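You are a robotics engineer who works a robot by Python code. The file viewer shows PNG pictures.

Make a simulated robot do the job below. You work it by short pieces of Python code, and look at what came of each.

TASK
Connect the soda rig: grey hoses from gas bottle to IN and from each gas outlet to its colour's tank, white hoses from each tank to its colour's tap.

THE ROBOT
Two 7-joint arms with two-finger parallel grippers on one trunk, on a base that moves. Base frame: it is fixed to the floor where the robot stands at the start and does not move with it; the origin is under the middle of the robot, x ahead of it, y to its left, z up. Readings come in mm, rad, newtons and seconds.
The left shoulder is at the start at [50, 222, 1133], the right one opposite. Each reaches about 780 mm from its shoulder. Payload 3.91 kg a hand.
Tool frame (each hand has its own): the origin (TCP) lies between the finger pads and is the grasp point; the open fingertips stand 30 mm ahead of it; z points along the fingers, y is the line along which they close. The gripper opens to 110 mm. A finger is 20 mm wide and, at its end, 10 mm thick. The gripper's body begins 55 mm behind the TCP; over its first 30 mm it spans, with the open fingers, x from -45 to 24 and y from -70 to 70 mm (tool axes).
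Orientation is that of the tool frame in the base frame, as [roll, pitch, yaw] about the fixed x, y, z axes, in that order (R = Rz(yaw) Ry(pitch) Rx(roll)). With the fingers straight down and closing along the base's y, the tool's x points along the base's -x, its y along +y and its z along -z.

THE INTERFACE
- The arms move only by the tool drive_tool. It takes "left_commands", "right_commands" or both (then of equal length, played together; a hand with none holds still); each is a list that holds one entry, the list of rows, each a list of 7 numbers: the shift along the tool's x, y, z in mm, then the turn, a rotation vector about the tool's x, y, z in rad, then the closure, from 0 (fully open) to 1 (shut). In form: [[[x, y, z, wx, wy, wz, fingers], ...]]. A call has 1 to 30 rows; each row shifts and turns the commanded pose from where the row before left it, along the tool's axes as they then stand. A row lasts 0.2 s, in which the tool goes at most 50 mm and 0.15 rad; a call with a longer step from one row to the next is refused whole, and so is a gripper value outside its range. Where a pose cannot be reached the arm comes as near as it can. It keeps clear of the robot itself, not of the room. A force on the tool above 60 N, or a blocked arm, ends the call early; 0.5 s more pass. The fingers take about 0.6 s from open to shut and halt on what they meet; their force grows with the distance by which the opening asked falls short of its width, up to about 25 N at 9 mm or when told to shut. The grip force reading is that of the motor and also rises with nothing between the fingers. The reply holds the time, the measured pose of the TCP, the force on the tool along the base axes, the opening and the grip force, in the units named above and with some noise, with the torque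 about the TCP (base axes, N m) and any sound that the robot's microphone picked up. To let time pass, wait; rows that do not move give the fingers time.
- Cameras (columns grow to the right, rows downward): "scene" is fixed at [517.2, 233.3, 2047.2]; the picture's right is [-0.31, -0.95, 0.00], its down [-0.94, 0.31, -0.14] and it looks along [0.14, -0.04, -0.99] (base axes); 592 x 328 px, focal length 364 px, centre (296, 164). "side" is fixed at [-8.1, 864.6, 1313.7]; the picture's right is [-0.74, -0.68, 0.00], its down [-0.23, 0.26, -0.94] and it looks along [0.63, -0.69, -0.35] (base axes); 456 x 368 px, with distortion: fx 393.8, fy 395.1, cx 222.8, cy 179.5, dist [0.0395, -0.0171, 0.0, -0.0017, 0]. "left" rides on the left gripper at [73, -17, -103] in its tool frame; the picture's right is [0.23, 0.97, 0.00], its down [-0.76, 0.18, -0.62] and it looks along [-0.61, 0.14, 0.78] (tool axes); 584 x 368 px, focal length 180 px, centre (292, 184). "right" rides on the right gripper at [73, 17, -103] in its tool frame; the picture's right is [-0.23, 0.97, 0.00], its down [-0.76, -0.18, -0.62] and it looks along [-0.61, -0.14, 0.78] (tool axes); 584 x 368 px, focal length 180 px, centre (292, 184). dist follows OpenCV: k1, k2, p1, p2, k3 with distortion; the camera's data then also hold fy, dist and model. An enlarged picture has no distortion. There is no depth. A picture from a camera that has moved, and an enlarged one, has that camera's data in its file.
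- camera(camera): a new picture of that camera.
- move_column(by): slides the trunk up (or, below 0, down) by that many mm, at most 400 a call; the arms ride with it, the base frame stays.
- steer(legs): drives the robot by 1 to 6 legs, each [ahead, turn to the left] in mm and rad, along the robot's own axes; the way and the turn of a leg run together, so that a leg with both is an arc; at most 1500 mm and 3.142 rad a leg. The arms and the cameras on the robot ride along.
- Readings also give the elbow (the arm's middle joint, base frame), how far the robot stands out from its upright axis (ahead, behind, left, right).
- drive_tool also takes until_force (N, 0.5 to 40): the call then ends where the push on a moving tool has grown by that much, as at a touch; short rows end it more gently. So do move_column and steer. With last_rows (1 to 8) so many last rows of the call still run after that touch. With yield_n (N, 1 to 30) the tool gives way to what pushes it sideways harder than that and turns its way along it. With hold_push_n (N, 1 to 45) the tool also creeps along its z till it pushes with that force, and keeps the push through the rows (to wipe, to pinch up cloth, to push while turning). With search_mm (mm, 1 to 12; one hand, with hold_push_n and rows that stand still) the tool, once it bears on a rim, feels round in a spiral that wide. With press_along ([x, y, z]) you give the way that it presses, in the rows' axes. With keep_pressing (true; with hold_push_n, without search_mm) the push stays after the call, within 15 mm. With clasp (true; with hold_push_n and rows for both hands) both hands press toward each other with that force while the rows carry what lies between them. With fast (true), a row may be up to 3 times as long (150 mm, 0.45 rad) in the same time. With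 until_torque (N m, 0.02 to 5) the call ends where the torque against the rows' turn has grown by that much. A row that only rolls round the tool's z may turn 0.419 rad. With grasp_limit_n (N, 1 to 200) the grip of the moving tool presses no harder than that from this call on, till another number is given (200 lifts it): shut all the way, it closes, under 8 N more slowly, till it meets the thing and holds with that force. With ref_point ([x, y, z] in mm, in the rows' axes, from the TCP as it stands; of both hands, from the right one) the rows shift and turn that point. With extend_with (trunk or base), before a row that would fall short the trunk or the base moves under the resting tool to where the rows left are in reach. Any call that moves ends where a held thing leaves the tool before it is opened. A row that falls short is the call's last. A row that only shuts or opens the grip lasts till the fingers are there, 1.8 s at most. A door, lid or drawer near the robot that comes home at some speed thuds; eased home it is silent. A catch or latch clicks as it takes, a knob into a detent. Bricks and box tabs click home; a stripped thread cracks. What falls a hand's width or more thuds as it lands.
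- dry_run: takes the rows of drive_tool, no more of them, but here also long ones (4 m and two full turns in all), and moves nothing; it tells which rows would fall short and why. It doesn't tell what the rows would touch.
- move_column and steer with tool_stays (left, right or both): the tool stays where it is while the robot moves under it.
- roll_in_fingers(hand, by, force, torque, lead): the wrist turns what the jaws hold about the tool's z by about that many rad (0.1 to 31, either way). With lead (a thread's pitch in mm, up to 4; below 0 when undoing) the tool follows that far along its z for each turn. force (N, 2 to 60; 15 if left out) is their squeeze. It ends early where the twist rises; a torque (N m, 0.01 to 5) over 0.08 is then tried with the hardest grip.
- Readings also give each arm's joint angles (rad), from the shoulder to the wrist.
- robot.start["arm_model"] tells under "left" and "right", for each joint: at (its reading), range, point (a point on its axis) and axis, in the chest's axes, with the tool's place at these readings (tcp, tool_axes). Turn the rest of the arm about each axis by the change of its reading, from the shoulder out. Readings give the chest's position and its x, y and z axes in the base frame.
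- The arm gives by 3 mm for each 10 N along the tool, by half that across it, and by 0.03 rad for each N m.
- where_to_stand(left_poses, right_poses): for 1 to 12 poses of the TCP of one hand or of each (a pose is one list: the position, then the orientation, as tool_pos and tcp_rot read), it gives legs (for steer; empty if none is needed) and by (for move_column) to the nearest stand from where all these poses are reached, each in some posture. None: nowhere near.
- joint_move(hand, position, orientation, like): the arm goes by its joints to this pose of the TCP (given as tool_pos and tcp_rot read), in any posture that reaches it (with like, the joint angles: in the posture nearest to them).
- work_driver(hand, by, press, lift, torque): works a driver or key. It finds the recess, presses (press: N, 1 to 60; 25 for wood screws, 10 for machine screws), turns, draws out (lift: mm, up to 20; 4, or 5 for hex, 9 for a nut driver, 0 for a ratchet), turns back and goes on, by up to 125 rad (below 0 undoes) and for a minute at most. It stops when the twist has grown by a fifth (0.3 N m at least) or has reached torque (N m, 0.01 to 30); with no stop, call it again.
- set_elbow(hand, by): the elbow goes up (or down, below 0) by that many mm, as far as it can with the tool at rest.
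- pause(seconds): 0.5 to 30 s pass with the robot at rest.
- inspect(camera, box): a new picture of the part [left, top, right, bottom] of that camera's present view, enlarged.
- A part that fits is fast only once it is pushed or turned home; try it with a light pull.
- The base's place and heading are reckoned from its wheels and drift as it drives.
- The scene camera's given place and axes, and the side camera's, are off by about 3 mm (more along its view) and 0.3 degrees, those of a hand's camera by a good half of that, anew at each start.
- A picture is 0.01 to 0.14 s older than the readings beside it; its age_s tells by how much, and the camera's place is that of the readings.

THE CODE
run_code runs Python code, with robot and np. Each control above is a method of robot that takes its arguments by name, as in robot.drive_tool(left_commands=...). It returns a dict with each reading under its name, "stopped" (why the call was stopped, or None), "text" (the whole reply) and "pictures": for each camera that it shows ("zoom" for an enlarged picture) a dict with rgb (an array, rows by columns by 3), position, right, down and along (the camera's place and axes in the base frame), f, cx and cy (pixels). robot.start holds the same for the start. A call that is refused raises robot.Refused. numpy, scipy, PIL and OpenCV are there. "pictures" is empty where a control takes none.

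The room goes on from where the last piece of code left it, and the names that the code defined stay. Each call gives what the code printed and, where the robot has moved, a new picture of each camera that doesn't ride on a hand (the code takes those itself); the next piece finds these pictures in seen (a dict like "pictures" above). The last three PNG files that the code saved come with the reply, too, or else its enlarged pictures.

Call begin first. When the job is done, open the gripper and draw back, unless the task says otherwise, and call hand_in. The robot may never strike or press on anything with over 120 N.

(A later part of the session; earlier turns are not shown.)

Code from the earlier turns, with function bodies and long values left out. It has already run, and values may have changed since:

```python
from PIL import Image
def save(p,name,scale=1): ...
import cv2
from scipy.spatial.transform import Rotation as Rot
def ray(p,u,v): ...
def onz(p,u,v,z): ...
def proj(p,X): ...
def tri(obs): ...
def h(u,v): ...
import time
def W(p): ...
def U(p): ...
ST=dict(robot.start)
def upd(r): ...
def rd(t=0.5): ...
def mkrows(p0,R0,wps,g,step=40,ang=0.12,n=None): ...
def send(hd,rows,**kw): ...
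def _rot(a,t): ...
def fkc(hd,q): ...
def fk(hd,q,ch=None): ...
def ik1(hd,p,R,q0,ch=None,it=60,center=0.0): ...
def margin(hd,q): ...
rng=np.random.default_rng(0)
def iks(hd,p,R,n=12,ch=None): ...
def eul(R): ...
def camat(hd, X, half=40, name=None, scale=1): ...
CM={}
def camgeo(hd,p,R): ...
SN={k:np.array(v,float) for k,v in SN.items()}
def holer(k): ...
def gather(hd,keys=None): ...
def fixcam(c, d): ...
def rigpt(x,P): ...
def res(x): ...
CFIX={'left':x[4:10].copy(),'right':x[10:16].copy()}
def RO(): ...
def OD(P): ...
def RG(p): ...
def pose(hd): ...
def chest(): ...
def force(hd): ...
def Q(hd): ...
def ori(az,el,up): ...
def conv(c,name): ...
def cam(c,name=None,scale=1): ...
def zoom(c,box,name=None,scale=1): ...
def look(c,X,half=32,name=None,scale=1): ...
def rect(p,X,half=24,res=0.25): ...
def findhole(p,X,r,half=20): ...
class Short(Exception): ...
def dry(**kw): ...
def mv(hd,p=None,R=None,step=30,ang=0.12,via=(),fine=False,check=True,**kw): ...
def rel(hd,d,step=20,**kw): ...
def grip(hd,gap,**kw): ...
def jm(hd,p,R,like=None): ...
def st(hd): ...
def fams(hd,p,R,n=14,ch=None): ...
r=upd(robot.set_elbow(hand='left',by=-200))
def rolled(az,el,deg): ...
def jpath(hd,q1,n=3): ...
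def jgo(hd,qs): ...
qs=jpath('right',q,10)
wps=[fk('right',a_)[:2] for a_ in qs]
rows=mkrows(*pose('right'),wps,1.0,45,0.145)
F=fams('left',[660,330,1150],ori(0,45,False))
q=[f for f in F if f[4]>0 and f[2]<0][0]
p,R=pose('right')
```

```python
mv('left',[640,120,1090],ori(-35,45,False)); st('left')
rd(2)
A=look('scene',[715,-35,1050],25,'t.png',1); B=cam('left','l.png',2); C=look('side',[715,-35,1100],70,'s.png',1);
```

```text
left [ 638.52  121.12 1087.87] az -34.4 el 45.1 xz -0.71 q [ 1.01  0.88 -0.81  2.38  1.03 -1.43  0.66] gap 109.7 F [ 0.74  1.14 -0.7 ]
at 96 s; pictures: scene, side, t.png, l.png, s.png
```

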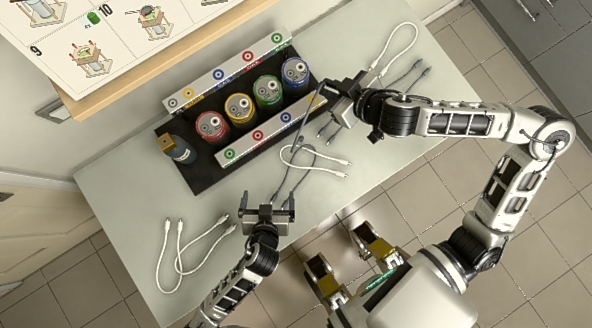

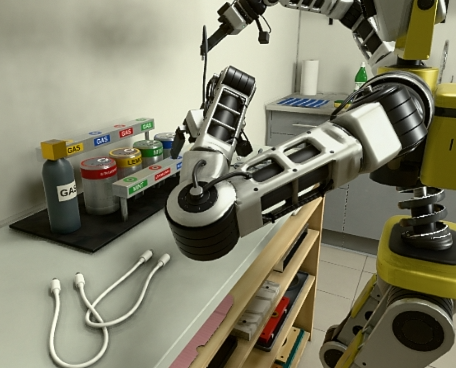

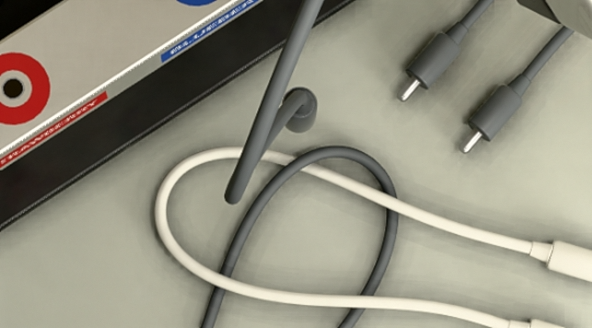

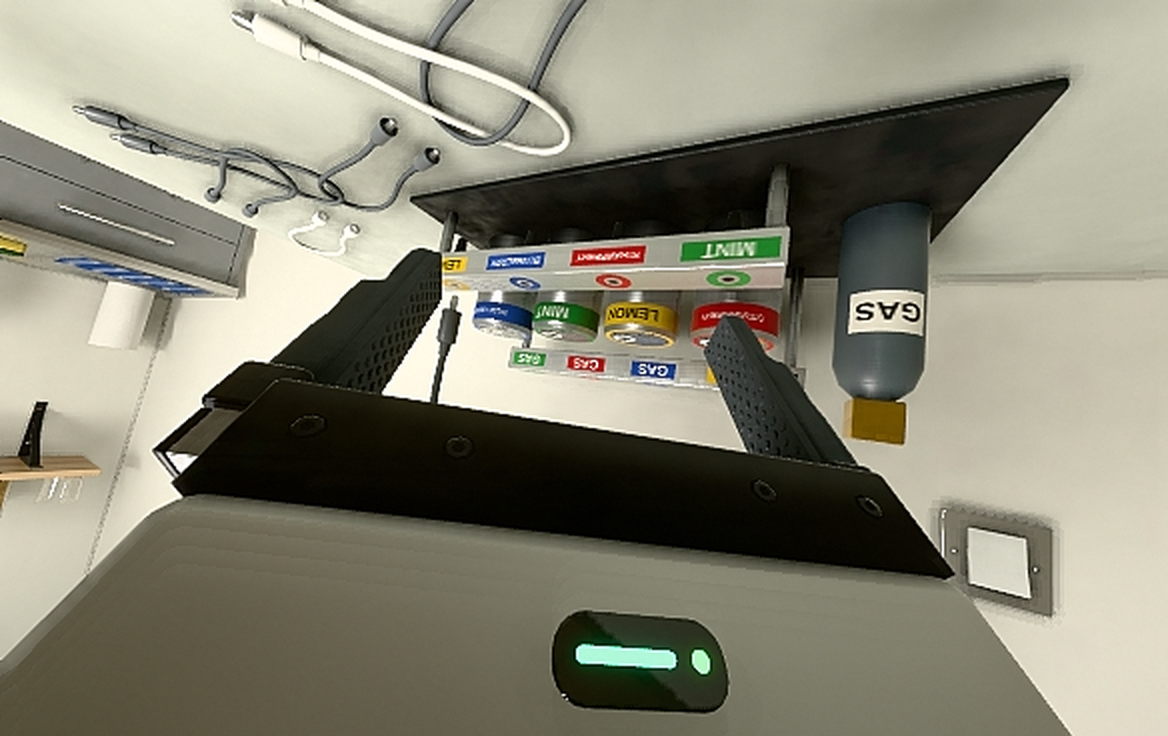

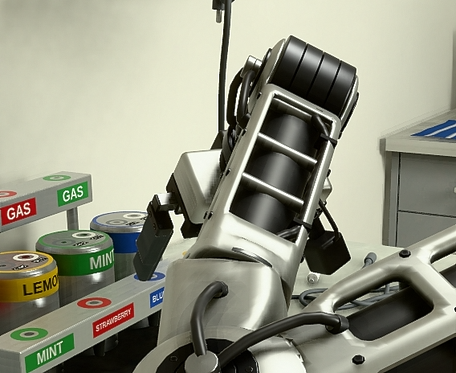

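```python
from scipy.ndimage import gaussian_filter,map_coordinates
from scipy.optimize import minimize
PL=dict(pin=13.5,body=27.3,rb=8.0)
def outline(c,Fp,a,rp,part='all'):
    # Fp: centre of the body's front face, a: unit axis toward the pin. gives points and tangents on the outline
    v=c['position']-(Fp-8*a); n=np.cross(a,v); n/=np.linalg.norm(n); m=np.cross(n,a)   # m toward camera
    D=v@m; P=[];Tn=[];Wt=[]
    def side(r,ss,w):
        k=r/D
        for sg in(1,-1):
            o=r*(sg*np.sqrt(1-k*k)*n+k*m)
            for s in ss: P.append(Fp+s*a+o); Tn.append(a); Wt.append(w)
    L=PL['body']
    side(8,np.linspace(-1.5,-L+1.5,9) if part=='all' else np.linspace(-1,-12,6),1)
    sa=(c['position']-Fp)@a
    s0=max(1.0,-sa/D*7.5+0.5) if sa<0 else 1.0
    if s0<PL['pin']-3: side(rp,np.linspace(s0,PL['pin']-2.5,4),1)
    def rim(s,r,sg,w,angs=(-60,-35,35,60)):
        for t in np.radians(angs):
            P.append(Fp+s*a+r*(sg*np.cos(t)*m+np.sin(t)*n)); Tn.append(-sg*np.sin(t)*m+np.cos(t)*n); Wt.append(w)
    rim(0,7.7,1,1,(-60,-40,-15,15,40,60))
    if sa>0: rim(0,7.7,-1,0.7,(-65,-45,45,65))
    if part=='all':
        sb=sa+L
        rim(-L,7.6,1 if sb>0 else -1,1,(-65,-45,45,65))
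        if sb>0: rim(-L,7.6,1,0.7,(-15,15))
    rim(PL['pin']-0.3,rp*0.55,-1 if sa>PL['pin'] else 1,1.5,(-30,30))
    return np.array(P),np.array(Tn),np.array(Wt)
def grads(c,sig):
    im=np.sqrt(np.asarray(c['rgb'],float)+8)
    return [np.stack([gaussian_filter(im[...,k],sig,order=o) for k in range(3)]).mean(0)*sig for o in((0,1),(1,0))]
def axof(a0,d):
    e1=np.cross(a0,[0.3,0.5,0.81]); e1/=np.linalg.norm(e1); e2=np.cross(a0,e1); a=a0+d[0]*e1+d[1]*e2; return a/np.linalg.norm(a)
def escore(c,G,Fp,a,rp,part):
    P,Tn,Wt=outline(c,Fp,a,rp,part); uv=proj(c,P); t=proj(c,P+0.3*Tn)-uv; t/=np.linalg.norm(t,axis=1)[:,None]+1e-9
    gx=map_coordinates(G[0],uv[:,::-1].T,order=1); gy=map_coordinates(G[1],uv[:,::-1].T,order=1)
    g=np.abs(gx*t[:,1]-gy*t[:,0])-0.5*np.abs(gx*t[:,0]+gy*t[:,1])
    return float((Wt*np.tanh(g/0.8)).sum()/Wt.sum())
def fitplug(cs,F0,a0,rp,part='all',sp=4,sa_=0.12,tries=12,prior=None):
    F0=np.array(F0,float); a0=np.array(a0,float); a0/=np.linalg.norm(a0)
    def mk(smm):
        Gs=[grads(c,max(0.8,smm*c['f']/np.linalg.norm(F0-c['position']))) for c in cs]
        def f(x):
            a=axof(a0,x[3:5]/25); Fp=F0+x[:3]+10*(a-a0)
            return -np.mean([escore(c,G,Fp,a,rp,part) for c,G in zip(cs,Gs)])+(prior(Fp,a) if prior else 0)
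        return f
    f=mk(0.9); X=np.vstack([np.zeros(5),rng.normal(size=(500,5))*np.r_[[sp]*3,[sa_*25]*2]]); sc_=np.array([f(x) for x in X])
    nm=lambda f,x,d,it: minimize(f,x,method='Nelder-Mead',options=dict(initial_simplex=x+np.vstack([np.zeros(5),np.eye(5)*d]),maxfev=it,xatol=0.02,fatol=1e-4))
    rs=sorted([nm(f,X[i],1.5,150) for i in np.argsort(sc_)[:tries]],key=lambda r:r.fun)[:3]
    f=mk(0.4); rs=sorted([nm(f,r.x,0.8,200) for r in rs],key=lambda r:r.fun)
    f=mk(0.2); r=nm(f,rs[0].x,0.4,300); x=r.x; a=axof(a0,x[3:5]/25)
    return F0+x[:3]+10*(a-a0),a,-r.fun
def overlay(cs,Fp,a,rp,name='fit.png',part='all',extra=(),size=300):
    ims=[]
    for c in cs:
        s=2; im=cv2.resize(np.asarray(c['rgb']).astype(np.uint8),None,fx=s,fy=s,interpolation=cv2.INTER_CUBIC)
        uv=proj(c,outline(c,Fp,a,rp,part)[0])
        k=c['f']/np.linalg.norm(Fp-c['position'])*s; hw=int(38*k); ce=((proj(c,Fp-5*a)+0.5)*s).astype(int)
        M=np.array([[size/2/hw,0,size/2-ce[0]*size/2/hw],[0,size/2/hw,size/2-ce[1]*size/2/hw]]); im=cv2.warpAffine(im,M,(size,size),flags=cv2.INTER_AREA)
        for pts,col in((uv,(255,0,0)),)+tuple((proj(c,np.atleast_2d(e)),(0,255,255)) for e in extra):
            for q in (pts+0.5)*s-0.5:
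                w=M@np.r_[q,1]; cv2.circle(im,(int(round(w[0]*4)),int(round(w[1]*4))),5,col,-1,cv2.LINE_AA,2)
        ims.append(im)
    Image.fromarray(np.hstack(ims)).save(name)
X,e=tri([(A,299,110),(B,*h(449,327))]); print(X,e)
v1=look('left',X,32)
Rl=ori(-35,45,False)
mv('left',X-Rl@[0,0,20]+[-55,40,0],Rl); rd(1); st('left')
v2=look('left',X,32)
t0=time.time(); Fp,a,s_=fitplug([v1,v2],X-[0,0,13],[0,0,-1],3.2); print(Fp,a,s_,time.time()-t0)
print(fitplug([v2],Fp,a,3.2))
overlay([v1,v2,A],Fp,a,3.2,size=400)
```

```text
[ 731.64  -48.34 1060.47] [0.1, 0.1]
left [ 664.94   -0.4  1075.37] az -35.7 el 45.1 xz -0.71 q [ 1.11  0.43 -1.03  2.14  0.78 -1.53  0.79] gap 109.7 F [-0.18 -0.26 -1.1 ]
[ 734.86  -50.95 1046.23] [-0.06  0.07 -1.  ] 0.416491606517571 4.0865960121154785
(array([ 748.66,  -58.96, 1042.65]), array([ 0.06, -0.03, -1.  ]), np.float64(0.7292600570748446))
at 105 s; pictures: scene, side, fit.png
```

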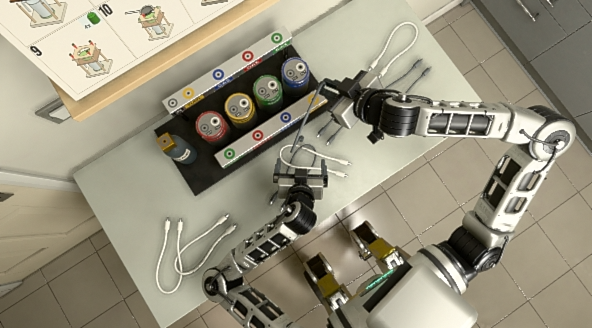

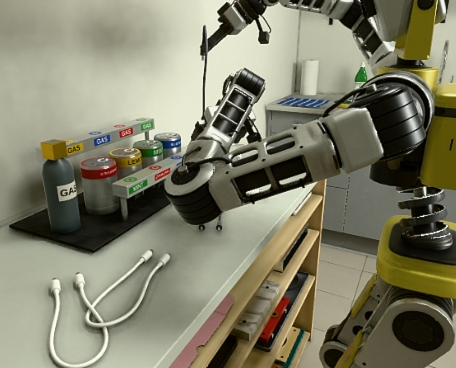

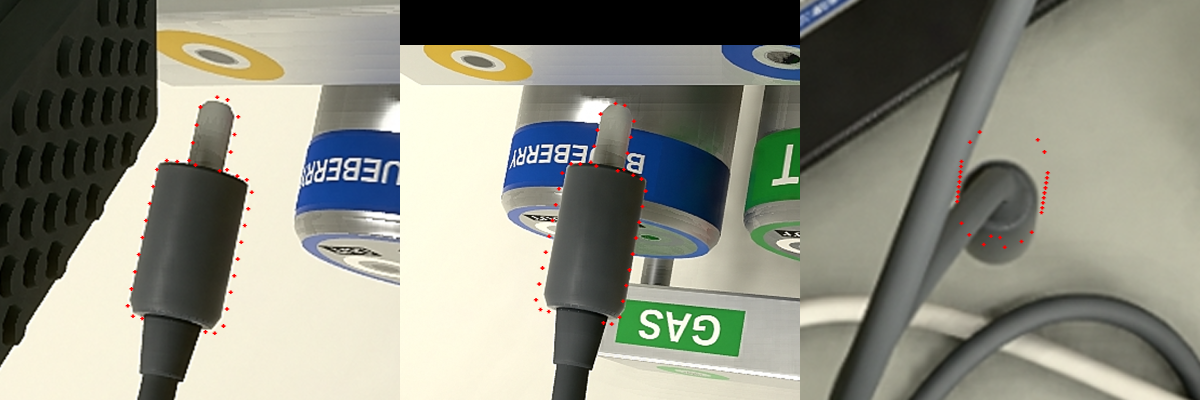

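```python
def outline(c,Fp,a,rp,part='all'):
    rb=PL['rb']; L=PL['body']
    v=c['position']-(Fp-8*a); n=np.cross(a,v); n/=np.linalg.norm(n); m=np.cross(n,a)
    D=v@m; P=[];Tn=[];Wt=[]
    def side(r,ss,w):
        k=min(r/D,0.99)
        for sg in(1,-1):
            o=r*(sg*np.sqrt(1-k*k)*n+k*m)
            for s in ss: P.append(Fp+s*a+o); Tn.append(a); Wt.append(w)
    side(rb,np.linspace(-1.5,-L+1.5,9) if part=='all' else np.linspace(-1,-12,6),1)
    sa=(c['position']-Fp)@a
    s0=max(1.0,-sa/D*rb+0.5) if sa<0 else 1.0
    if s0<PL['pin']-3: side(rp,np.linspace(s0,PL['pin']-2.5,4),1)
    def rim(s,r,sg,w,angs):
        for t in np.radians(angs):
            P.append(Fp+s*a+r*(sg*np.cos(t)*m+np.sin(t)*n)); Tn.append(-sg*np.sin(t)*m+np.cos(t)*n); Wt.append(w)
    if sa>0: rim(0,rb-0.4,-1,1,(-65,-45,45,65)); rim(0,rb-0.4,1,0.5,(-60,-20,20,60))
    else: rim(0,rb-0.4,1,1,(-60,-40,-15,15,40,60))
    if part=='all': rim(-L,rb-0.5,1 if sa+L>0 else -1,1,(-65,-50,50,65))
    rim(PL['pin']-0.2,rp*0.5,-1 if sa>PL['pin'] else 1,1.5,(-30,30))
    return np.array(P),np.array(Tn),np.array(Wt)
PL.update(rb=7.3,body=26,pin=13)
Fp,a,s_=fitplug([v1,v2],Fp,a,3.0); print(Fp,a,s_)
for smm in(0.4,0.2):
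    Gs=[grads(c,max(0.8,smm*c['f']/np.linalg.norm(Fp-c['position']))) for c in(v1,v2)]
    def f(x):
        PL.update(rb=x[5],body=x[6],pin=x[7]); return -np.mean([escore(c,G,Fp+x[:3],axof(a,x[3:5]/25),x[8],'all') for c,G in zip((v1,v2),Gs)])
    x0=np.r_[np.zeros(5),7.3,26,13,3.0] if smm==0.4 else r.x
    r=minimize(f,x0,method='Nelder-Mead',options=dict(initial_simplex=x0+np.vstack([np.zeros(9),np.eye(9)*0.5]),maxfev=2500)); print(r.x,r.fun)
f(r.x); Fp=Fp+r.x[:3]; a=axof(a,r.x[3:5]/25); print(Fp,a)
overlay([v1,v2,A],Fp,a,r.x[8],size=400)
```

```text
[ 733.36  -49.81 1046.83] [ 0.  0. -1.] 0.8156910209451043
[-0.    0.09 -0.01  0.26  0.06  7.52 25.89 13.31  2.99] -0.8614412319255249
[ 0.16 -0.18  0.06  0.4   0.13  7.44 26.02 13.3   3.03] -0.8307752567443336
[ 733.52  -49.99 1046.89] [ 0.01 -0.01 -1.  ]
at 105 s; pictures: fit.png
```

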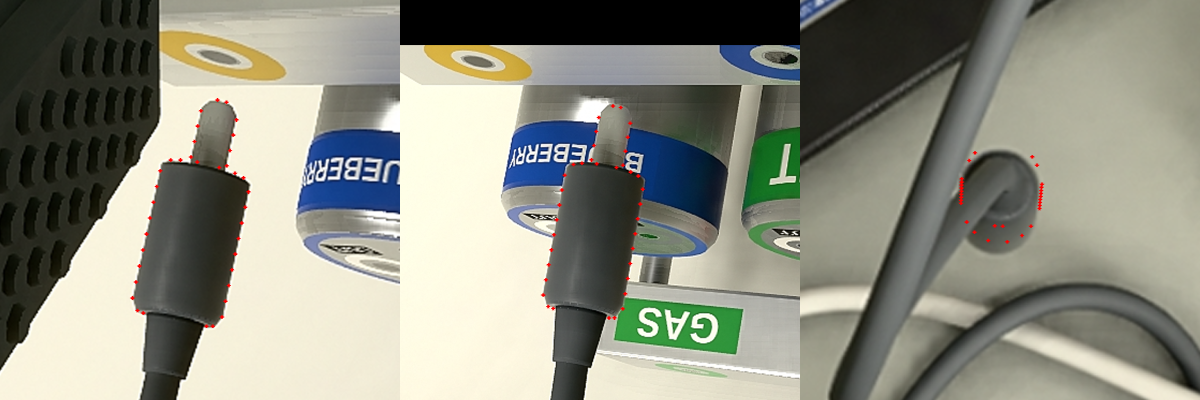

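```python
PL.update(rb=7.5,body=26,pin=13.3)
def toolcam(hd,c):
    # pose of the tool as the picture's camera data give it
    A=np.stack([c['right'],c['down'],c['along']],1); n=fixcam(CM[hd],CFIX[hd]); B=np.stack([n['right'],n['down'],n['along']],1)
    R=A@np.linalg.inv(B); u_,_,vt=np.linalg.svd(R); R=u_@vt; return c['position']-R@n['position'],R
def intool(hd,c,Fp,a):
    p,R=toolcam(hd,c); return R.T@(Fp-p),R.T@a
grip('left',50)
Rl=ori(-35,45,False); tgt=Fp-5*a-Rl@[10,0,30]
mv('left',tgt,Rl,step=12,fine=True); rd(1); st('left')
v3=look('left',Fp,32); F3,a3,s_=fitplug([v3],Fp,a,3.0,sp=2,sa_=0.05); print(F3,a3,s_,intool('left',v3,F3,a3),toolcam('left',v3)[0])
overlay([v3],F3,a3,3.0,size=400); look('scene',[720,-50,1100],40,'t.png',1);
```

```text
left [ 721.86  -42.29 1078.97] az -34.6 el 44.8 xz -0.71 q [ 1.18  0.27 -1.06  1.84  0.74 -1.45  0.7 ] gap 49.4 F [ 0.33  0.43 -0.3 ]
[ 745.82  -59.54 1038.27] [-0.03  0.01 -1.  ] 0.6712129785303069 (array([10.07, -0.14, 49.14]), array([ 0.73, -0.01,  0.68])) [ 722.9   -43.78 1080.02]
at 118 s; pictures: scene, side, fit.png, t.png
```

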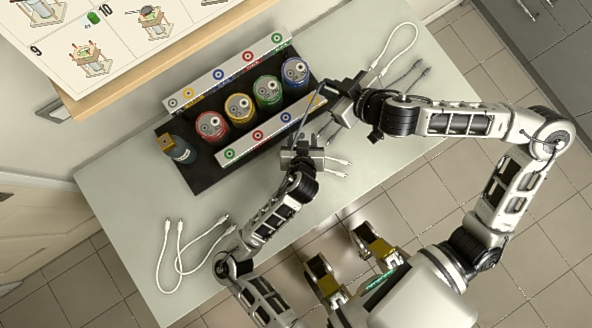

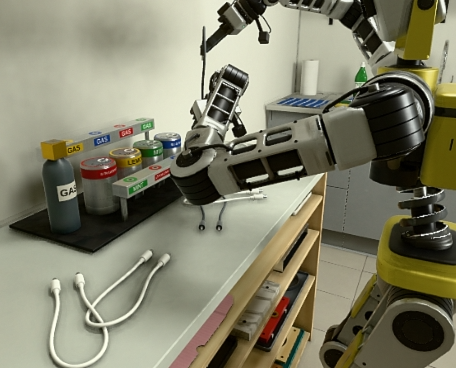

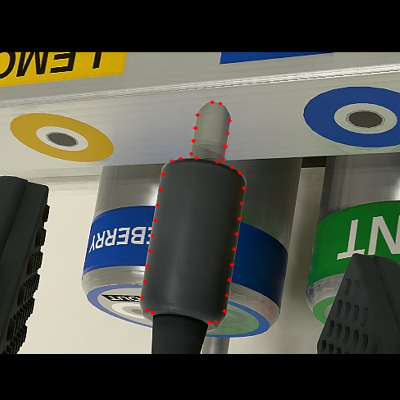

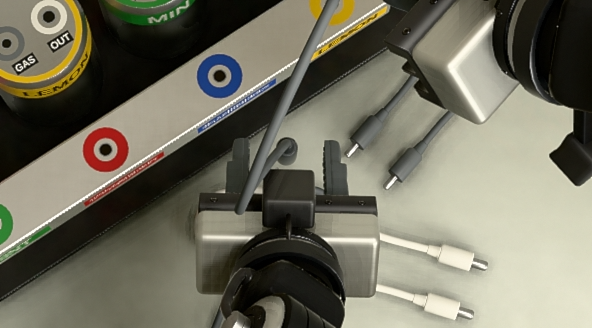

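```python
rd(1)
v3=look('left',F3,32); A=look('scene',F3,28,'t.png',2); Rr=look('right',F3,60,'r.png',1)
F3,a3,s_=fitplug([v3],F3,a3,3.0,sp=2,sa_=0.05); print(F3,a3,s_,intool('left',v3,F3,a3))
overlay([v3,A,Rr],F3,a3,3.0,size=400); st('right')
```

```text
[ 745.64  -58.71 1038.49] [-0.03  0.02 -1.  ] 0.6652141586353019 (array([10.36,  0.44, 48.55]), array([ 0.73, -0.01,  0.68]))
right [ 749.67 -130.65 1289.57] az 14.9 el 40.2 xz -0.76 q [ 2.45  0.69 -1.95  1.76  1.63 -1.04  0.86] gap 13.8 F [ 1.34 -0.79  0.5 ]
at 126 s; pictures: scene, side, t.png, r.png, fit.png
```

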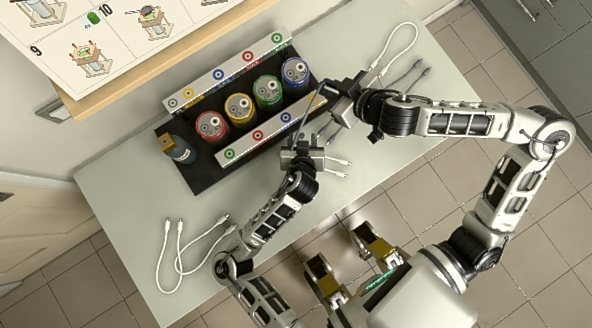

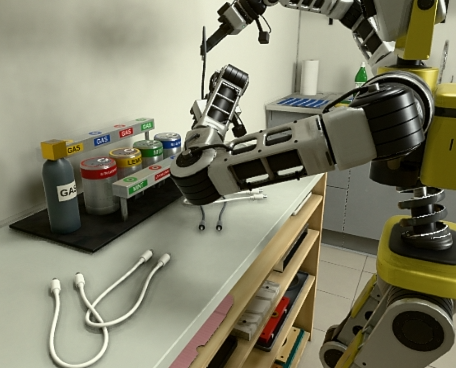

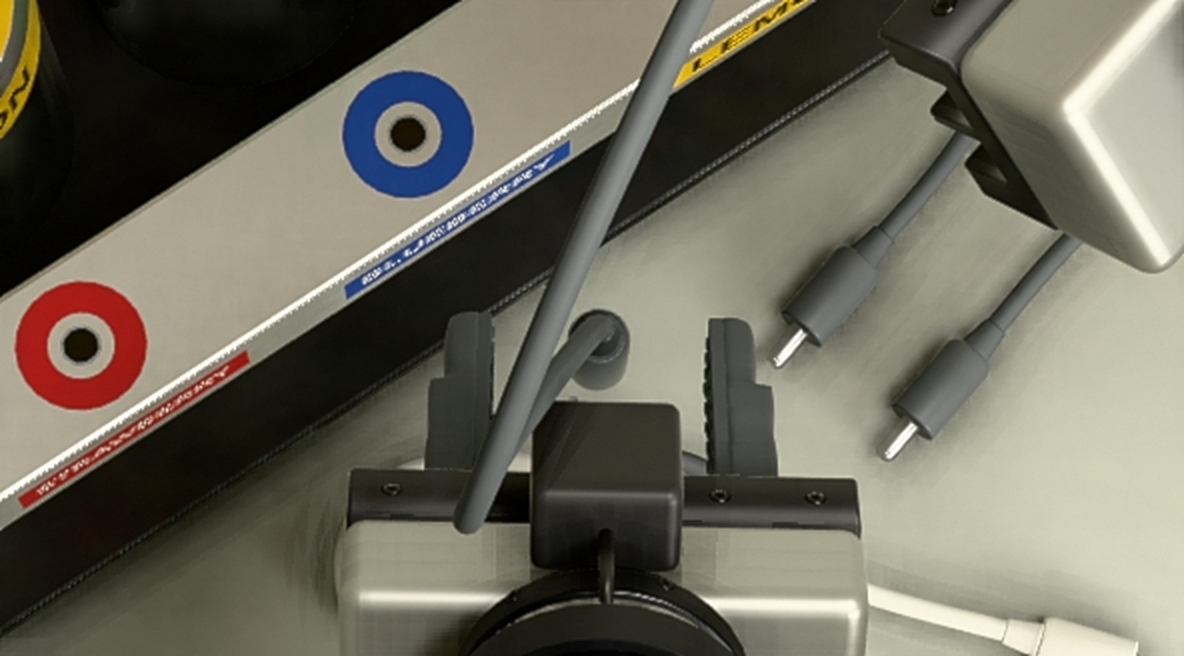

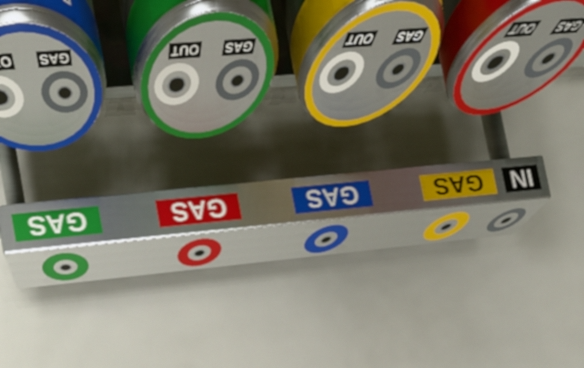

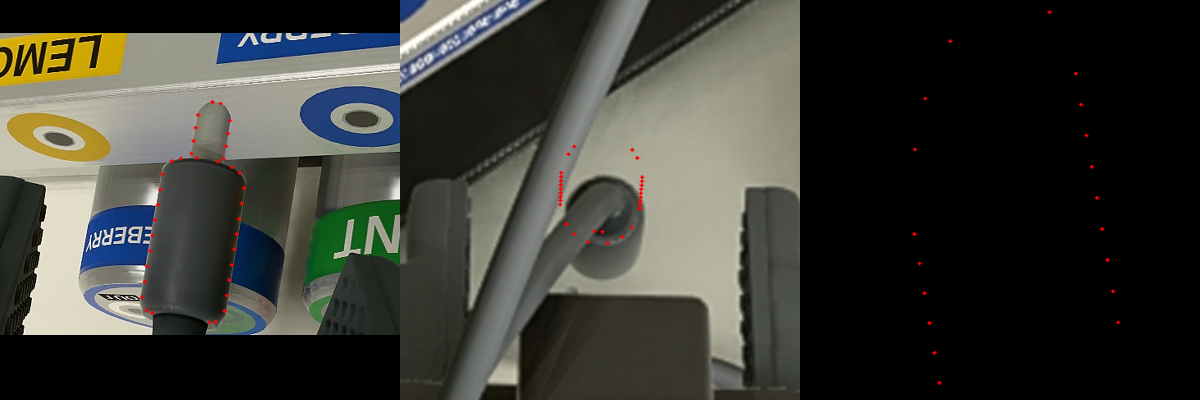

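```python
p,R=pose('left'); mv('left',p+[-45,35,0],R,step=15)
mv('left',[670,130,1085],ori(0,45,False),step=20)
mv('right',[765,-80,1290],ori(-15,40,False),step=10,ang=0.05); rd(3); st('left'); st('right')
A=look('scene',[760,10,1060],28,'t.png',1); B=cam('left','l.png',1)
```

```text
left [ 670.19  127.42 1088.37] az -0.4 el 45.1 xz -0.71 q [ 1.12  0.63 -0.97  2.29  0.66 -1.87  1.2 ] gap 49.4 F [ 0.28 -0.49 -0.6 ]
right [ 766.18  -79.82 1290.27] az -14.7 el 39.8 xz -0.77 q [ 2.47  0.28 -2.03  1.54  1.56 -1.31  1.44] gap 13.8 F [ 0.13 -0.66  0.1 ]
at 142 s; pictures: scene, side, t.png, l.png
```

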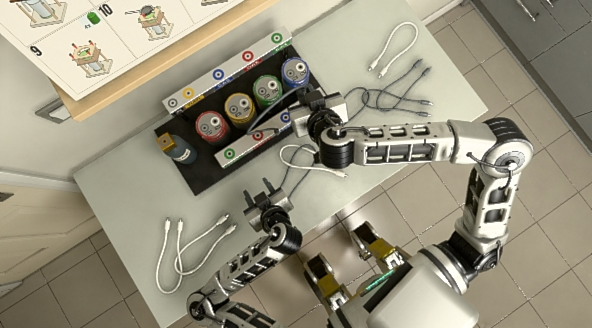

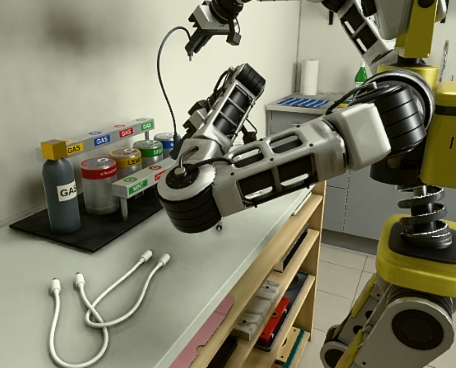

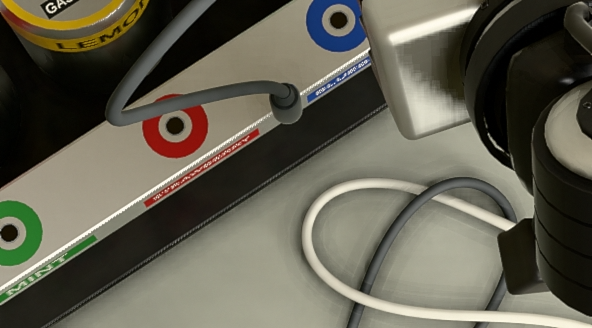

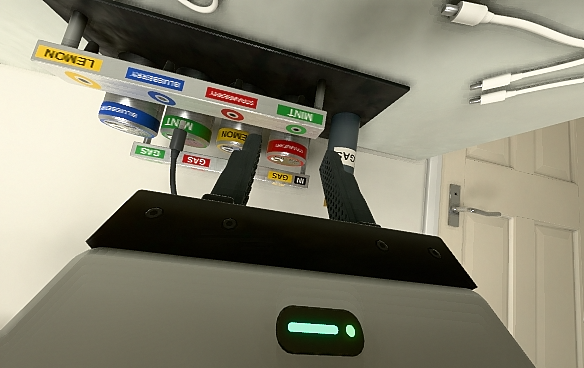

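```python
def outline(c,Fp,a,rp,part='all'):
    rb=PL['rb']; L=PL['body']
    v=c['position']-(Fp-8*a); n=np.cross(a,v); n/=np.linalg.norm(n); m=np.cross(n,a)
    D=v@m; sn=D/np.linalg.norm(v); P=[];Tn=[];Wt=[]
    def side(r,ss,w):
        k=min(r/D,0.99)
        for sg in(1,-1):
            o=r*(sg*np.sqrt(1-k*k)*n+k*m)
            for s in ss: P.append(Fp+s*a+o); Tn.append(a); Wt.append(w)
    side(rb,np.linspace(-1.5,-L+1.5,9) if part=='all' else np.linspace(-1,-12,6),max(sn,0.25))
    sa=(c['position']-Fp)@a
    s0=max(1.0,-sa/D*rb+0.5) if sa<0 else 1.0
    def rim(s,r,sg,w,angs):
        for t in np.radians(angs):
            P.append(Fp+s*a+r*(sg*np.cos(t)*m+np.sin(t)*n)); Tn.append(-sg*np.sin(t)*m+np.cos(t)*n); Wt.append(w)
    if s0<PL['pin']-3:
        side(rp,np.linspace(s0,PL['pin']-2.5,4),sn)
        rim(PL['pin']-0.2,rp*0.5,-1 if sa>PL['pin'] else 1,1.5,(-30,30))
    if sa>0: rim(0,rb-0.4,-1,1,(-65,-45,45,65)); rim(0,rb-0.4,1,0.5,(-60,-20,20,60))
    else: rim(0,rb-0.3,1,1,(-60,-40,-15,15,40,60))
    if part=='all': rim(-L,rb-0.4,1 if sa+L>0 else -1,1,(-65,-50,50,65) if sn>0.5 else(-70,-45,-15,15,45,70))
    return np.array(P),np.array(Tn),np.array(Wt)
X,e=tri([(A,286,103),(B,178,140)]); print(X,e)
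Rl=ori(-25,45,False); fl=np.array([np.cos(np.radians(-25)),np.sin(np.radians(-25)),0])
v1=look('left',X,32)
mv('left',X-Rl@[0,0,20]-55*fl,Rl,step=20); rd(1)
v2=look('left',X,36); A=look('scene',X,28)
Fp,a,s_=fitplug([v1,v2,A],X-[0,0,13],[0,0,-1],3.0); print(Fp,a,s_)
mv('left',Fp-5*a-Rl@[10,0,30],Rl,step=10,fine=True); rd(1); st('left')
v3=look('left',Fp-10*a,40); A3=look('scene',X,28); F3,a3,s_=fitplug([v3,A3],Fp,a,3.0,sp=2,sa_=0.05); print(F3,a3,s_,intool('left',v3,F3,a3))
overlay([v1,v2,A],Fp,a,3.0,'f1.png'); overlay([v3,A3],F3,a3,3.0,size=400)
```

```text
[ 788.87   -4.14 1049.9 ] [0.6, 0.6]
[ 788.26   -3.6  1037.  ] [ 0.01 -0.   -1.  ] 0.517757116665779
left [ 776.16    2.95 1070.17] az -24.9 el 45.1 xz -0.71 q [ 1.2   0.33 -1.07  1.71  0.71 -1.4   0.73] gap 49.4 F [-0.51  0.04 -0.6 ]
[ 793.54   -4.94 1036.57] [ 0.17 -0.06 -0.98] 0.6038905210021855 (array([11.26,  1.06, 37.26]), array([0.57, 0.01, 0.82]))
at 160 s; pictures: scene, side, f1.png, fit.png
```

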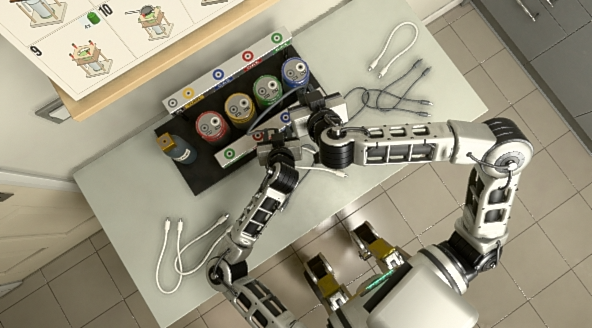

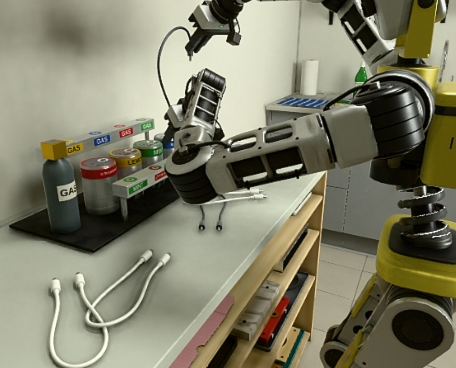

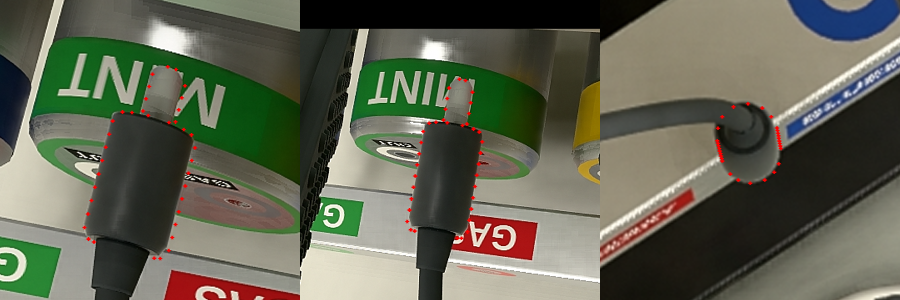

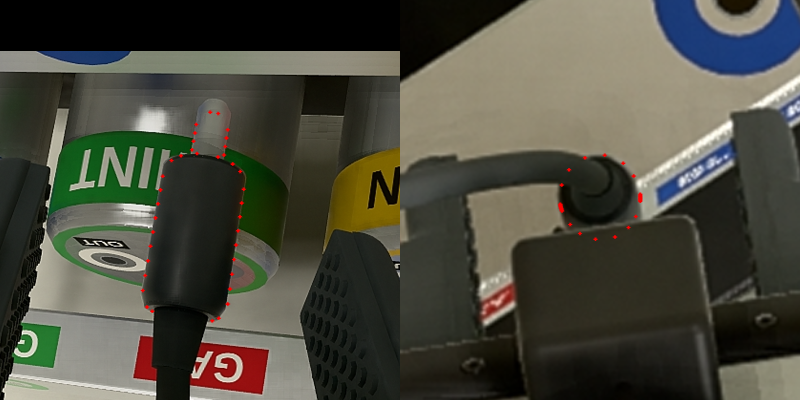

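```python
F3,a3,s_=fitplug([v3],Fp,a,3.0,sp=1.5,sa_=0.02,prior=lambda F,b:20*np.sum((b-a)**2)); print(F3,a3,s_,intool('left',v3,F3,a3))
print(grip('left',0),ST['left_grasp_force']); rd(1)
IN_={}
def inhand(hd,F0,a0,rp,name=None,wa=3):
    p,R=pose(hd); v=look(hd,p+R@(np.array(F0)-6*np.array(a0)),36); p,R=toolcam(hd,v); A0=R@np.array(a0,float)
    pr=lambda F,b: wa*np.sum((b-A0)**2)+0.01*(R[:,1]@(F-15*b-p))**2
    F,b,s_=fitplug([v],p+R@np.array(F0,float),A0,rp,'front',sp=2,sa_=0.04,prior=pr); Ft,at=intool(hd,v,F,b)
    IN_[hd]=(Ft,at); print(hd,'in hand',Ft,at,'angle %.1f'%np.degrees(np.arctan2(at[2],at[0])),round(s_,2))
    if name: overlay([v],F,b,rp,name,'front',size=400)
    return v,F,b
inhand('left',[13.5,0,33.5],[.707,0,.707],3.0,'f1.png')
inhand('right',[7.5,0,37.5],[.707,0,.707],3.0,'f2.png');
```

```text
[ 790.87   -4.09 1036.66] [-0.01 -0.   -1.  ] 0.6699774626290105 (array([13.16,  0.72, 35.23]), array([ 0.71, -0.01,  0.7 ]))
13.2 25.5
left in hand [15.78 -0.93 28.56] [ 0.68 -0.02  0.73] angle 47.0 0.44
right in hand [ 6.88 -0.82 44.88] [0.73 0.02 0.68] angle 42.8 0.79
at 169 s; pictures: scene, side, f1.png, f2.png
```

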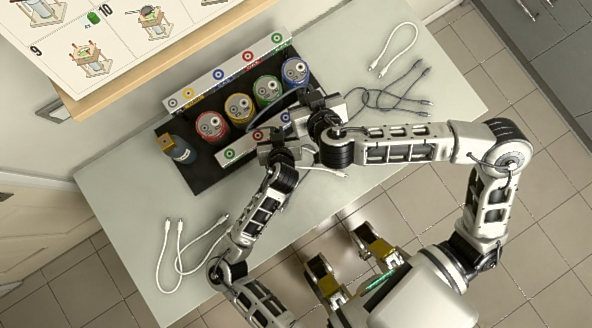

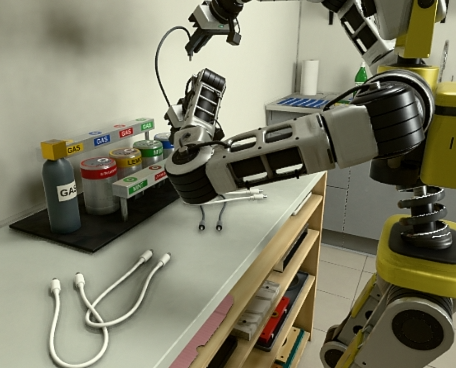

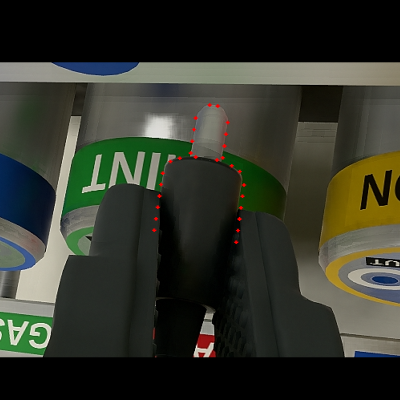

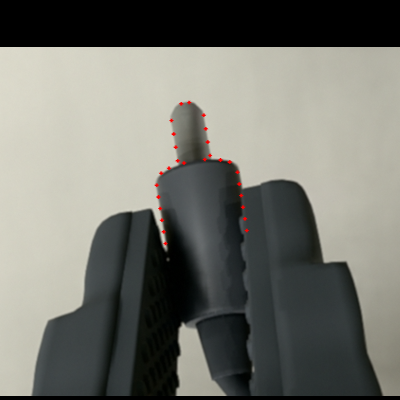

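```python
IN_['left']=(np.array([13.3,0,35.]),np.array([.707,0,.707])); IN_['right']=(np.array([9,0,39.]),np.array([.707,0,.707]))
def plugpose(hd):
    p,R=pose(hd); return p+R@IN_[hd][0],R@IN_[hd][1]
def tcpfor(hd,F,az):
    # tool pose that has the held plug upright with its front face at F
    Ft,at=IN_[hd]; el=np.degrees(np.arctan2(at[2],at[0])); R=ori(az,el,False)
    b=R@at; R=Rot.from_rotvec(np.cross(b,[0,0,-1])).as_matrix()@R
    return np.array(F,float)-R@Ft,R
def mvp(hd,F,az,**kw):
    p,R=tcpfor(hd,F,az); return mv(hd,p,R,**kw)
mvp('left',[770,80,1080],-40,step=15)
mvp('right',[770,-80,1080],40,step=15,ang=0.08); rd(1); st('left'); st('right')
def mutual(rp,name='fit.png',hands=('left','right')):
    ims=[]
    for hd in hands:
        ot='right' if hd=='left' else 'left'; F0,A0=plugpose(hd)
        v=look(hd,F0-6*A0,36); w=look(ot,F0-6*A0,32); p,R=toolcam(hd,v)
        F0,A0=p+R@IN_[hd][0],R@IN_[hd][1]
        pr=lambda F,b: 1.0*np.sum((b-A0)**2)+0.005*(R[:,1]@(F-15*b-p))**2
        F,b,s_=fitplug([v,w],F0,A0,rp,'front',sp=2.5,sa_=0.04,prior=pr); Ft,at=intool(hd,v,F,b)
        IN_[hd]=(Ft,at); print(hd,'in hand',Ft,at,'angle %.1f'%np.degrees(np.arctan2(at[2],at[0])),round(s_,2),'clear %.1f'%((Ft-[10,0,30])@at))
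        overlay([v,w],F,b,rp,'tmp.png','front',size=290); ims.append(np.array(Image.open('tmp.png')))
    Image.fromarray(np.hstack(ims)).save(name)
    import os; os.remove('tmp.png')
mutual(3.0)
```

```text
left [ 759.5    89.24 1112.77] az -39.5 el 45.0 xz -0.71 q [ 1.2   0.62 -0.89  1.84  1.1  -1.33  0.32] gap 13.2 F [ 0.04 -0.22  0.2 ]
right [ 752.02  -95.9  1116.07] az 39.6 el 44.9 xz -0.71 q [ 2.12  0.75 -2.07  1.88  1.55 -0.63  0.52] gap 13.8 F [ 0.15  0.17 -0.5 ]
left in hand [12.93 -0.02 32.28] [ 0.69 -0.04  0.72] angle 46.1 0.52 clear 3.7
right in hand [10.32 -0.14 39.9 ] [ 0.72 -0.03  0.69] angle 44.0 0.59 clear 7.1
at 180 s; pictures: scene, side, fit.png
```

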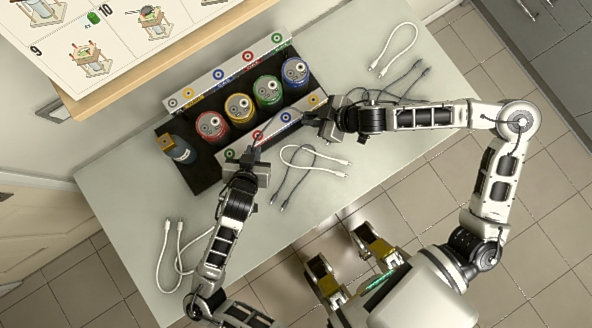

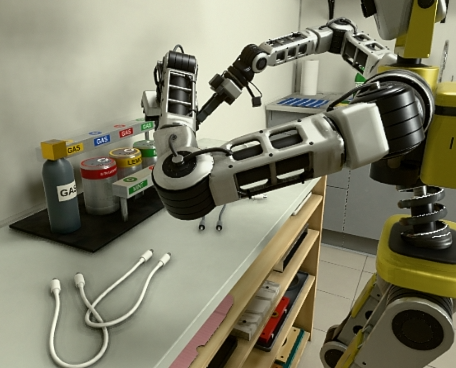

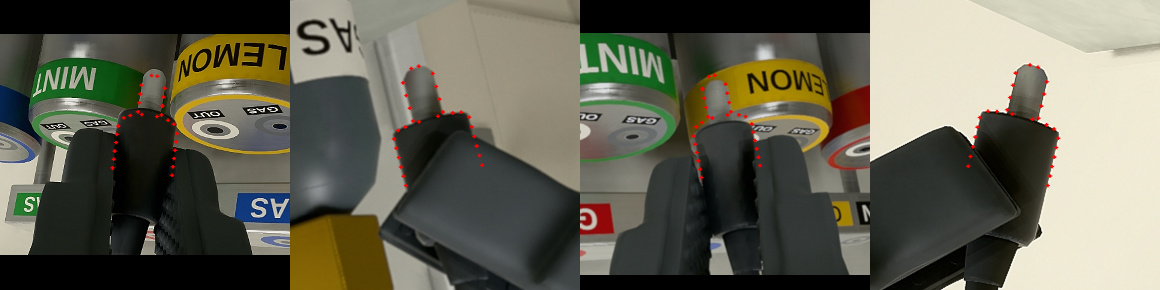

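```python
def mutual(rp,name='fit.png',hands=('left','right')):
    ims=[]
    for hd in hands:
        ot='right' if hd=='left' else 'left'; F0,A0=plugpose(hd)
        v=look(hd,F0-6*A0,36); w=look(ot,F0-6*A0,32); p,R=toolcam(hd,v)
        F0,A0=p+R@IN_[hd][0],R@IN_[hd][1]; y=R[:,1]
        F1,b1,s1=fitplug([w],F0,A0,rp,'front',sp=2.5,sa_=0.05,tries=8,prior=lambda F,b:0.3*np.sum((b-A0)**2)+5*(y@b)**2+0.05*(y@(F-p))**2)
        d=F1-w['position']; n=np.cross(d,b1); n/=np.linalg.norm(n)
        F,b,s_=fitplug([v],F1,b1,rp,'front',sp=1.5,sa_=0.02,tries=8,prior=lambda F,b:0.3*(n@(F-F1))**2+100*(n@b)**2+1*(y@b)**2); Ft,at=intool(hd,v,F,b)
        IN_[hd]=(Ft,at); print(hd,'in hand',Ft,at,'angle %.1f'%np.degrees(np.arctan2(at[2],at[0])),round(s1,2),round(s_,2),'clear %.1f'%((Ft-[10,0,30])@at),'dis',F-F1)
        for c,f_,b_ in((v,F,b),(w,F1,b1)):
            overlay([c],f_,b_,rp,'/tmp/tmp.png','front',size=290); ims.append(np.array(Image.open('/tmp/tmp.png')))
    Image.fromarray(np.hstack(ims)).save(name)
mutual(3.0)
for k in('Yg','Yo','tB','gB'):
    z=look('scene',SN[k],27); Y,s_,im=findhole(z,SN[k],holer(k),8); im,G,uv=rect(z,Y,20,0.1); rr=np.linalg.norm(G-Y,axis=2)
    pr=np.array([im[(rr>=r)&(rr<r+0.1)].mean(0) for r in np.arange(1,19,0.1)]); g=np.linalg.norm(np.gradient(pr,axis=0),axis=1)
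    print(k,Y-SN[k],[(round(1.05+0.1*i,2),round(g[i],1)) for i in range(1,len(g)-1) if g[i]>g[i-1] and g[i]>=g[i+1] and g[i]>2.5])
```

```text
left in hand [14.03 -0.13 33.47] [ 0.7  -0.03  0.71] angle 45.5 0.71 0.66 clear 5.3 dis [-0.02 -0.11 -1.7 ]
right in hand [ 9.25  0.13 38.86] [ 0.71 -0.01  0.71] angle 44.9 0.89 0.56 clear 5.7 dis [-0.07  0.11  1.47]
Yg [0.11 0.41 0.  ] [(2.45, np.float64(3.3)), (3.35, np.float64(26.7)), (4.25, np.float64(3.6)), (8.45, np.float64(7.9)), (12.85, np.float64(7.9))]
Yo [0.12 0.43 0.  ] [(3.35, np.float64(3.0)), (4.35, np.float64(29.9)), (5.15, np.float64(4.7)), (8.35, np.float64(25.4)), (12.95, np.float64(23.5))]
tB [0.2  0.64 0.  ] [(4.35, np.float64(25.4)), (5.35, np.float64(7.4)), (7.75, np.float64(4.0)), (8.55, np.float64(24.7)), (9.45, np.float64(3.3)), (15.85, np.float64(3.6)), (16.75, np.float64(22.6)), (17.75, np.float64(2.6))]
gB [-0.07  0.34  0.  ] [(2.35, np.float64(2.9)), (3.45, np.float64(26.3)), (7.65, np.float64(3.7)), (8.55, np.float64(26.3)), (9.45, np.float64(3.7)), (15.85, np.float64(3.9)), (16.75, np.float64(25.9)), (17.65, np.float64(3.3))]
at 180 s; pictures: tmp.png, fit.png
```

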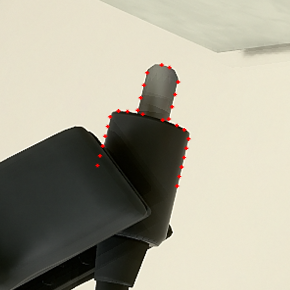

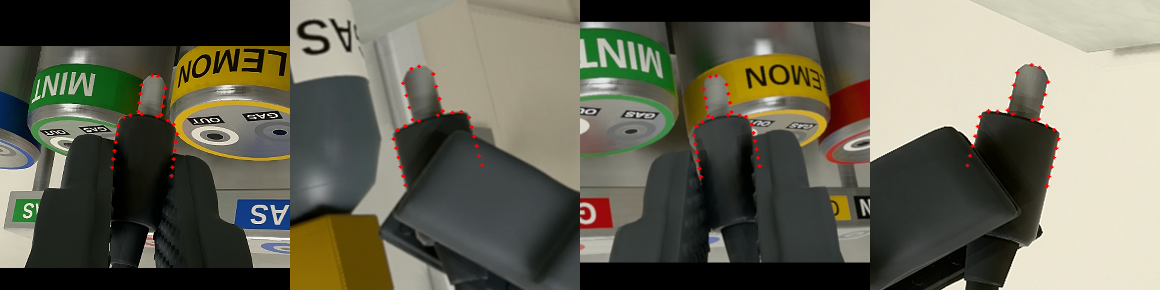

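```python
def overlay(cs,Fp,a,rp,name='fit.png',part='all',extra=(),size=300,mm=38,centre=None):
    ims=[]
    for c in cs:
        s=2; im=cv2.resize(np.asarray(c['rgb']).astype(np.uint8),None,fx=s,fy=s,interpolation=cv2.INTER_CUBIC)
        uv=proj(c,outline(c,Fp,a,rp,part)[0]); ce=Fp-5*a if centre is None else centre
        k=c['f']/np.linalg.norm(Fp-c['position'])*s; hw=int(mm*k); ce=((proj(c,ce)+0.5)*s).astype(int)
        M=np.array([[size/2/hw,0,size/2-ce[0]*size/2/hw],[0,size/2/hw,size/2-ce[1]*size/2/hw]]); im=cv2.warpAffine(im,M,(size,size),flags=cv2.INTER_AREA)
        for pts,col in((uv,(255,0,0)),)+tuple((proj(c,np.atleast_2d(e)),(0,255,255)) for e in extra):
            for q in (pts+0.5)*s-0.5:
                w=np.clip(M@np.r_[q,1],-1e4,1e4); cv2.circle(im,(int(round(w[0]*4)),int(round(w[1]*4))),5,col,-1,cv2.LINE_AA,2)
        ims.append(im)
    im=np.hstack(ims)
    if name: Image.fromarray(im).save(name)
    return im
def mutual(rp,name='fit.png',hands=('left','right')):
    ims=[]
    for hd in hands:
        ot='right' if hd=='left' else 'left'; F0,A0=plugpose(hd)
        v=look(hd,F0-6*A0,36); w=look(ot,F0-6*A0,32); p,R=toolcam(hd,v)
        F0,A0=p+R@IN_[hd][0],R@IN_[hd][1]; y=R[:,1]
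        F1,b1,s1=fitplug([w],F0,A0,rp,'front',sp=2.5,sa_=0.05,tries=8,prior=lambda F,b:0.3*np.sum((b-A0)**2)+5*(y@b)**2+0.05*(y@(F-p))**2)
        d=F1-w['position']; n=np.cross(d,b1); n/=np.linalg.norm(n)
        F,b,s_=fitplug([v],F1,b1,rp,'front',sp=1.5,sa_=0.02,tries=8,prior=lambda F,b:0.3*(n@(F-F1))**2+100*(n@b)**2+1*(y@b)**2); Ft,at=intool(hd,v,F,b)
        IN_[hd]=(Ft,at); print(hd,'in hand',Ft,at,'angle %.1f'%np.degrees(np.arctan2(at[2],at[0])),round(s1,2),round(s_,2),'clear %.1f'%((Ft-[10,0,30])@at),'dis',F-F1)
        ims+=[overlay([v],F,b,rp,None,'front',size=250),overlay([w],F1,b1,rp,None,'front',size=250)]
    Image.fromarray(np.hstack(ims)).save(name)
def radii(k):
    hr=4.4 if (k[0]=='t' or(k[1]=='o' and k!='bottle')) else 3.4
    if k in('IN','bottle'): return [hr,8.5]
    return [hr,8.5,16.75 if k[0] in 'gt' else 12.9]
def ringpts(k,n=24):
    t=np.arange(n)*2*np.pi/n; e=np.stack([np.cos(t),np.sin(t),0*t],1); tn=np.stack([-np.sin(t),np.cos(t),0*t],1)
    rs=radii(k); return np.vstack([SN[k]+r*e for r in rs]),np.vstack([tn]*len(rs))
def cgrads(c,sig):
    im=np.sqrt(np.asarray(c['rgb'],float)+8)
    return [[gaussian_filter(im[...,k],sig,order=o)*sig for k in range(3)] for o in((0,1),(1,0))]
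def localize(hd,keys,sp=2.5,first=None):
    # returns d: the camera truly stands at its given place + d (rig frame)
    g=camgeo(hd,*pose(hd)); V=[]
    for k in keys:
        u,v=proj(g,SN[k])
        if 25<u<560 and 8<v<190 and (SN[k]-g['position'])@g['along']>40: V.append((k,look(hd,SN[k],36)))
    def mk(smm):
        D=[(c,cgrads(c,max(0.8,0.6*smm*c['f']/np.linalg.norm(SN[k]-c['position']))),*ringpts(k)) for k,c in V]
        def f(d,each=False):
            s=[]
            for c,G,P,Tn in D:
                uv=proj(c,P-d); t=proj(c,P-d+0.3*Tn)-uv; t/=np.linalg.norm(t,axis=1)[:,None]; co=uv[:,::-1].T
                gx=np.array([map_coordinates(a,co,order=1) for a in G[0]]); gy=np.array([map_coordinates(a,co,order=1) for a in G[1]])
                gn=np.sqrt(((gx*t[:,1]-gy*t[:,0])**2).mean(0))-0.7*np.sqrt(((gx*t[:,0]+gy*t[:,1])**2).mean(0)); s.append(np.tanh(gn/0.6).mean())
            return np.array(s) if each else -np.mean(s)+2e-4*(d@d)
        return f
    nm=lambda f,x,d,it: minimize(f,x,method='Nelder-Mead',options=dict(initial_simplex=x+np.vstack([np.zeros(3),np.eye(3)*d]),maxfev=it,xatol=0.02,fatol=1e-5))
    f=mk(1.0); X=np.vstack([np.zeros(3),rng.normal(size=(int(60*sp),3))*[sp,sp,1.2]]); s=[f(x) for x in X]
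    rs=sorted([nm(f,X[i],1,70) for i in np.argsort(s)[:5]],key=lambda r:r.fun)
    f=mk(0.35); r=sorted([nm(f,r.x,0.5,100) for r in rs[:2]],key=lambda r:r.fun)[0]
    print('loc',hd,r.x,dict(zip([k for k,_ in V],np.round(f(r.x,True),2).tolist())))
    return r.x,V
def pinpos(hd,keys,rp,name='fit.png',sp=2.5):
    d,V=localize(hd,keys,sp); k,c=V[0]; p,R=toolcam(hd,c); F=p+R@IN_[hd][0]; a=R@IN_[hd][1]
    c=look(hd,(F+SN[k]-d)/2,45)
    if name: overlay([c],F,a,rp,name,'front',extra=[ringpts(k)[0]-d],size=420,mm=45,centre=(F+SN[k]-d)/2)
    tip=F+d+PL['pin']*a; print('tip-socket',tip-SN[keys[0]],'axis',a); return tip,a
mvp('left',[820,50,1120],-30,step=15)
mvp('right',SN['Bg']+[0,0,13.3+45],15,via=[tcpfor('right',[840,-120,1090],20)],step=15,ang=0.08,fine=True); rd(1); st('right')
tip,a=pinpos('right',['Bg','Bo','Go','tY'],3.0)
```

```text
right [ 902.42 -144.02 1107.87] az 15.8 el 44.8 xz -0.71 q [ 1.94  0.47 -2.06  1.24  1.57 -0.69  0.62] gap 13.8 F [-0.11 -0.39 -0.8 ]
loc right [ 1.39 -0.46  0.71] {'Bg': 0.94, 'Bo': 0.35, 'Go': 0.8}
tip-socket [ 0.96  0.13 44.47] axis [ 0.  0. -1.]
at 187 s; pictures: scene, side, fit.png
```

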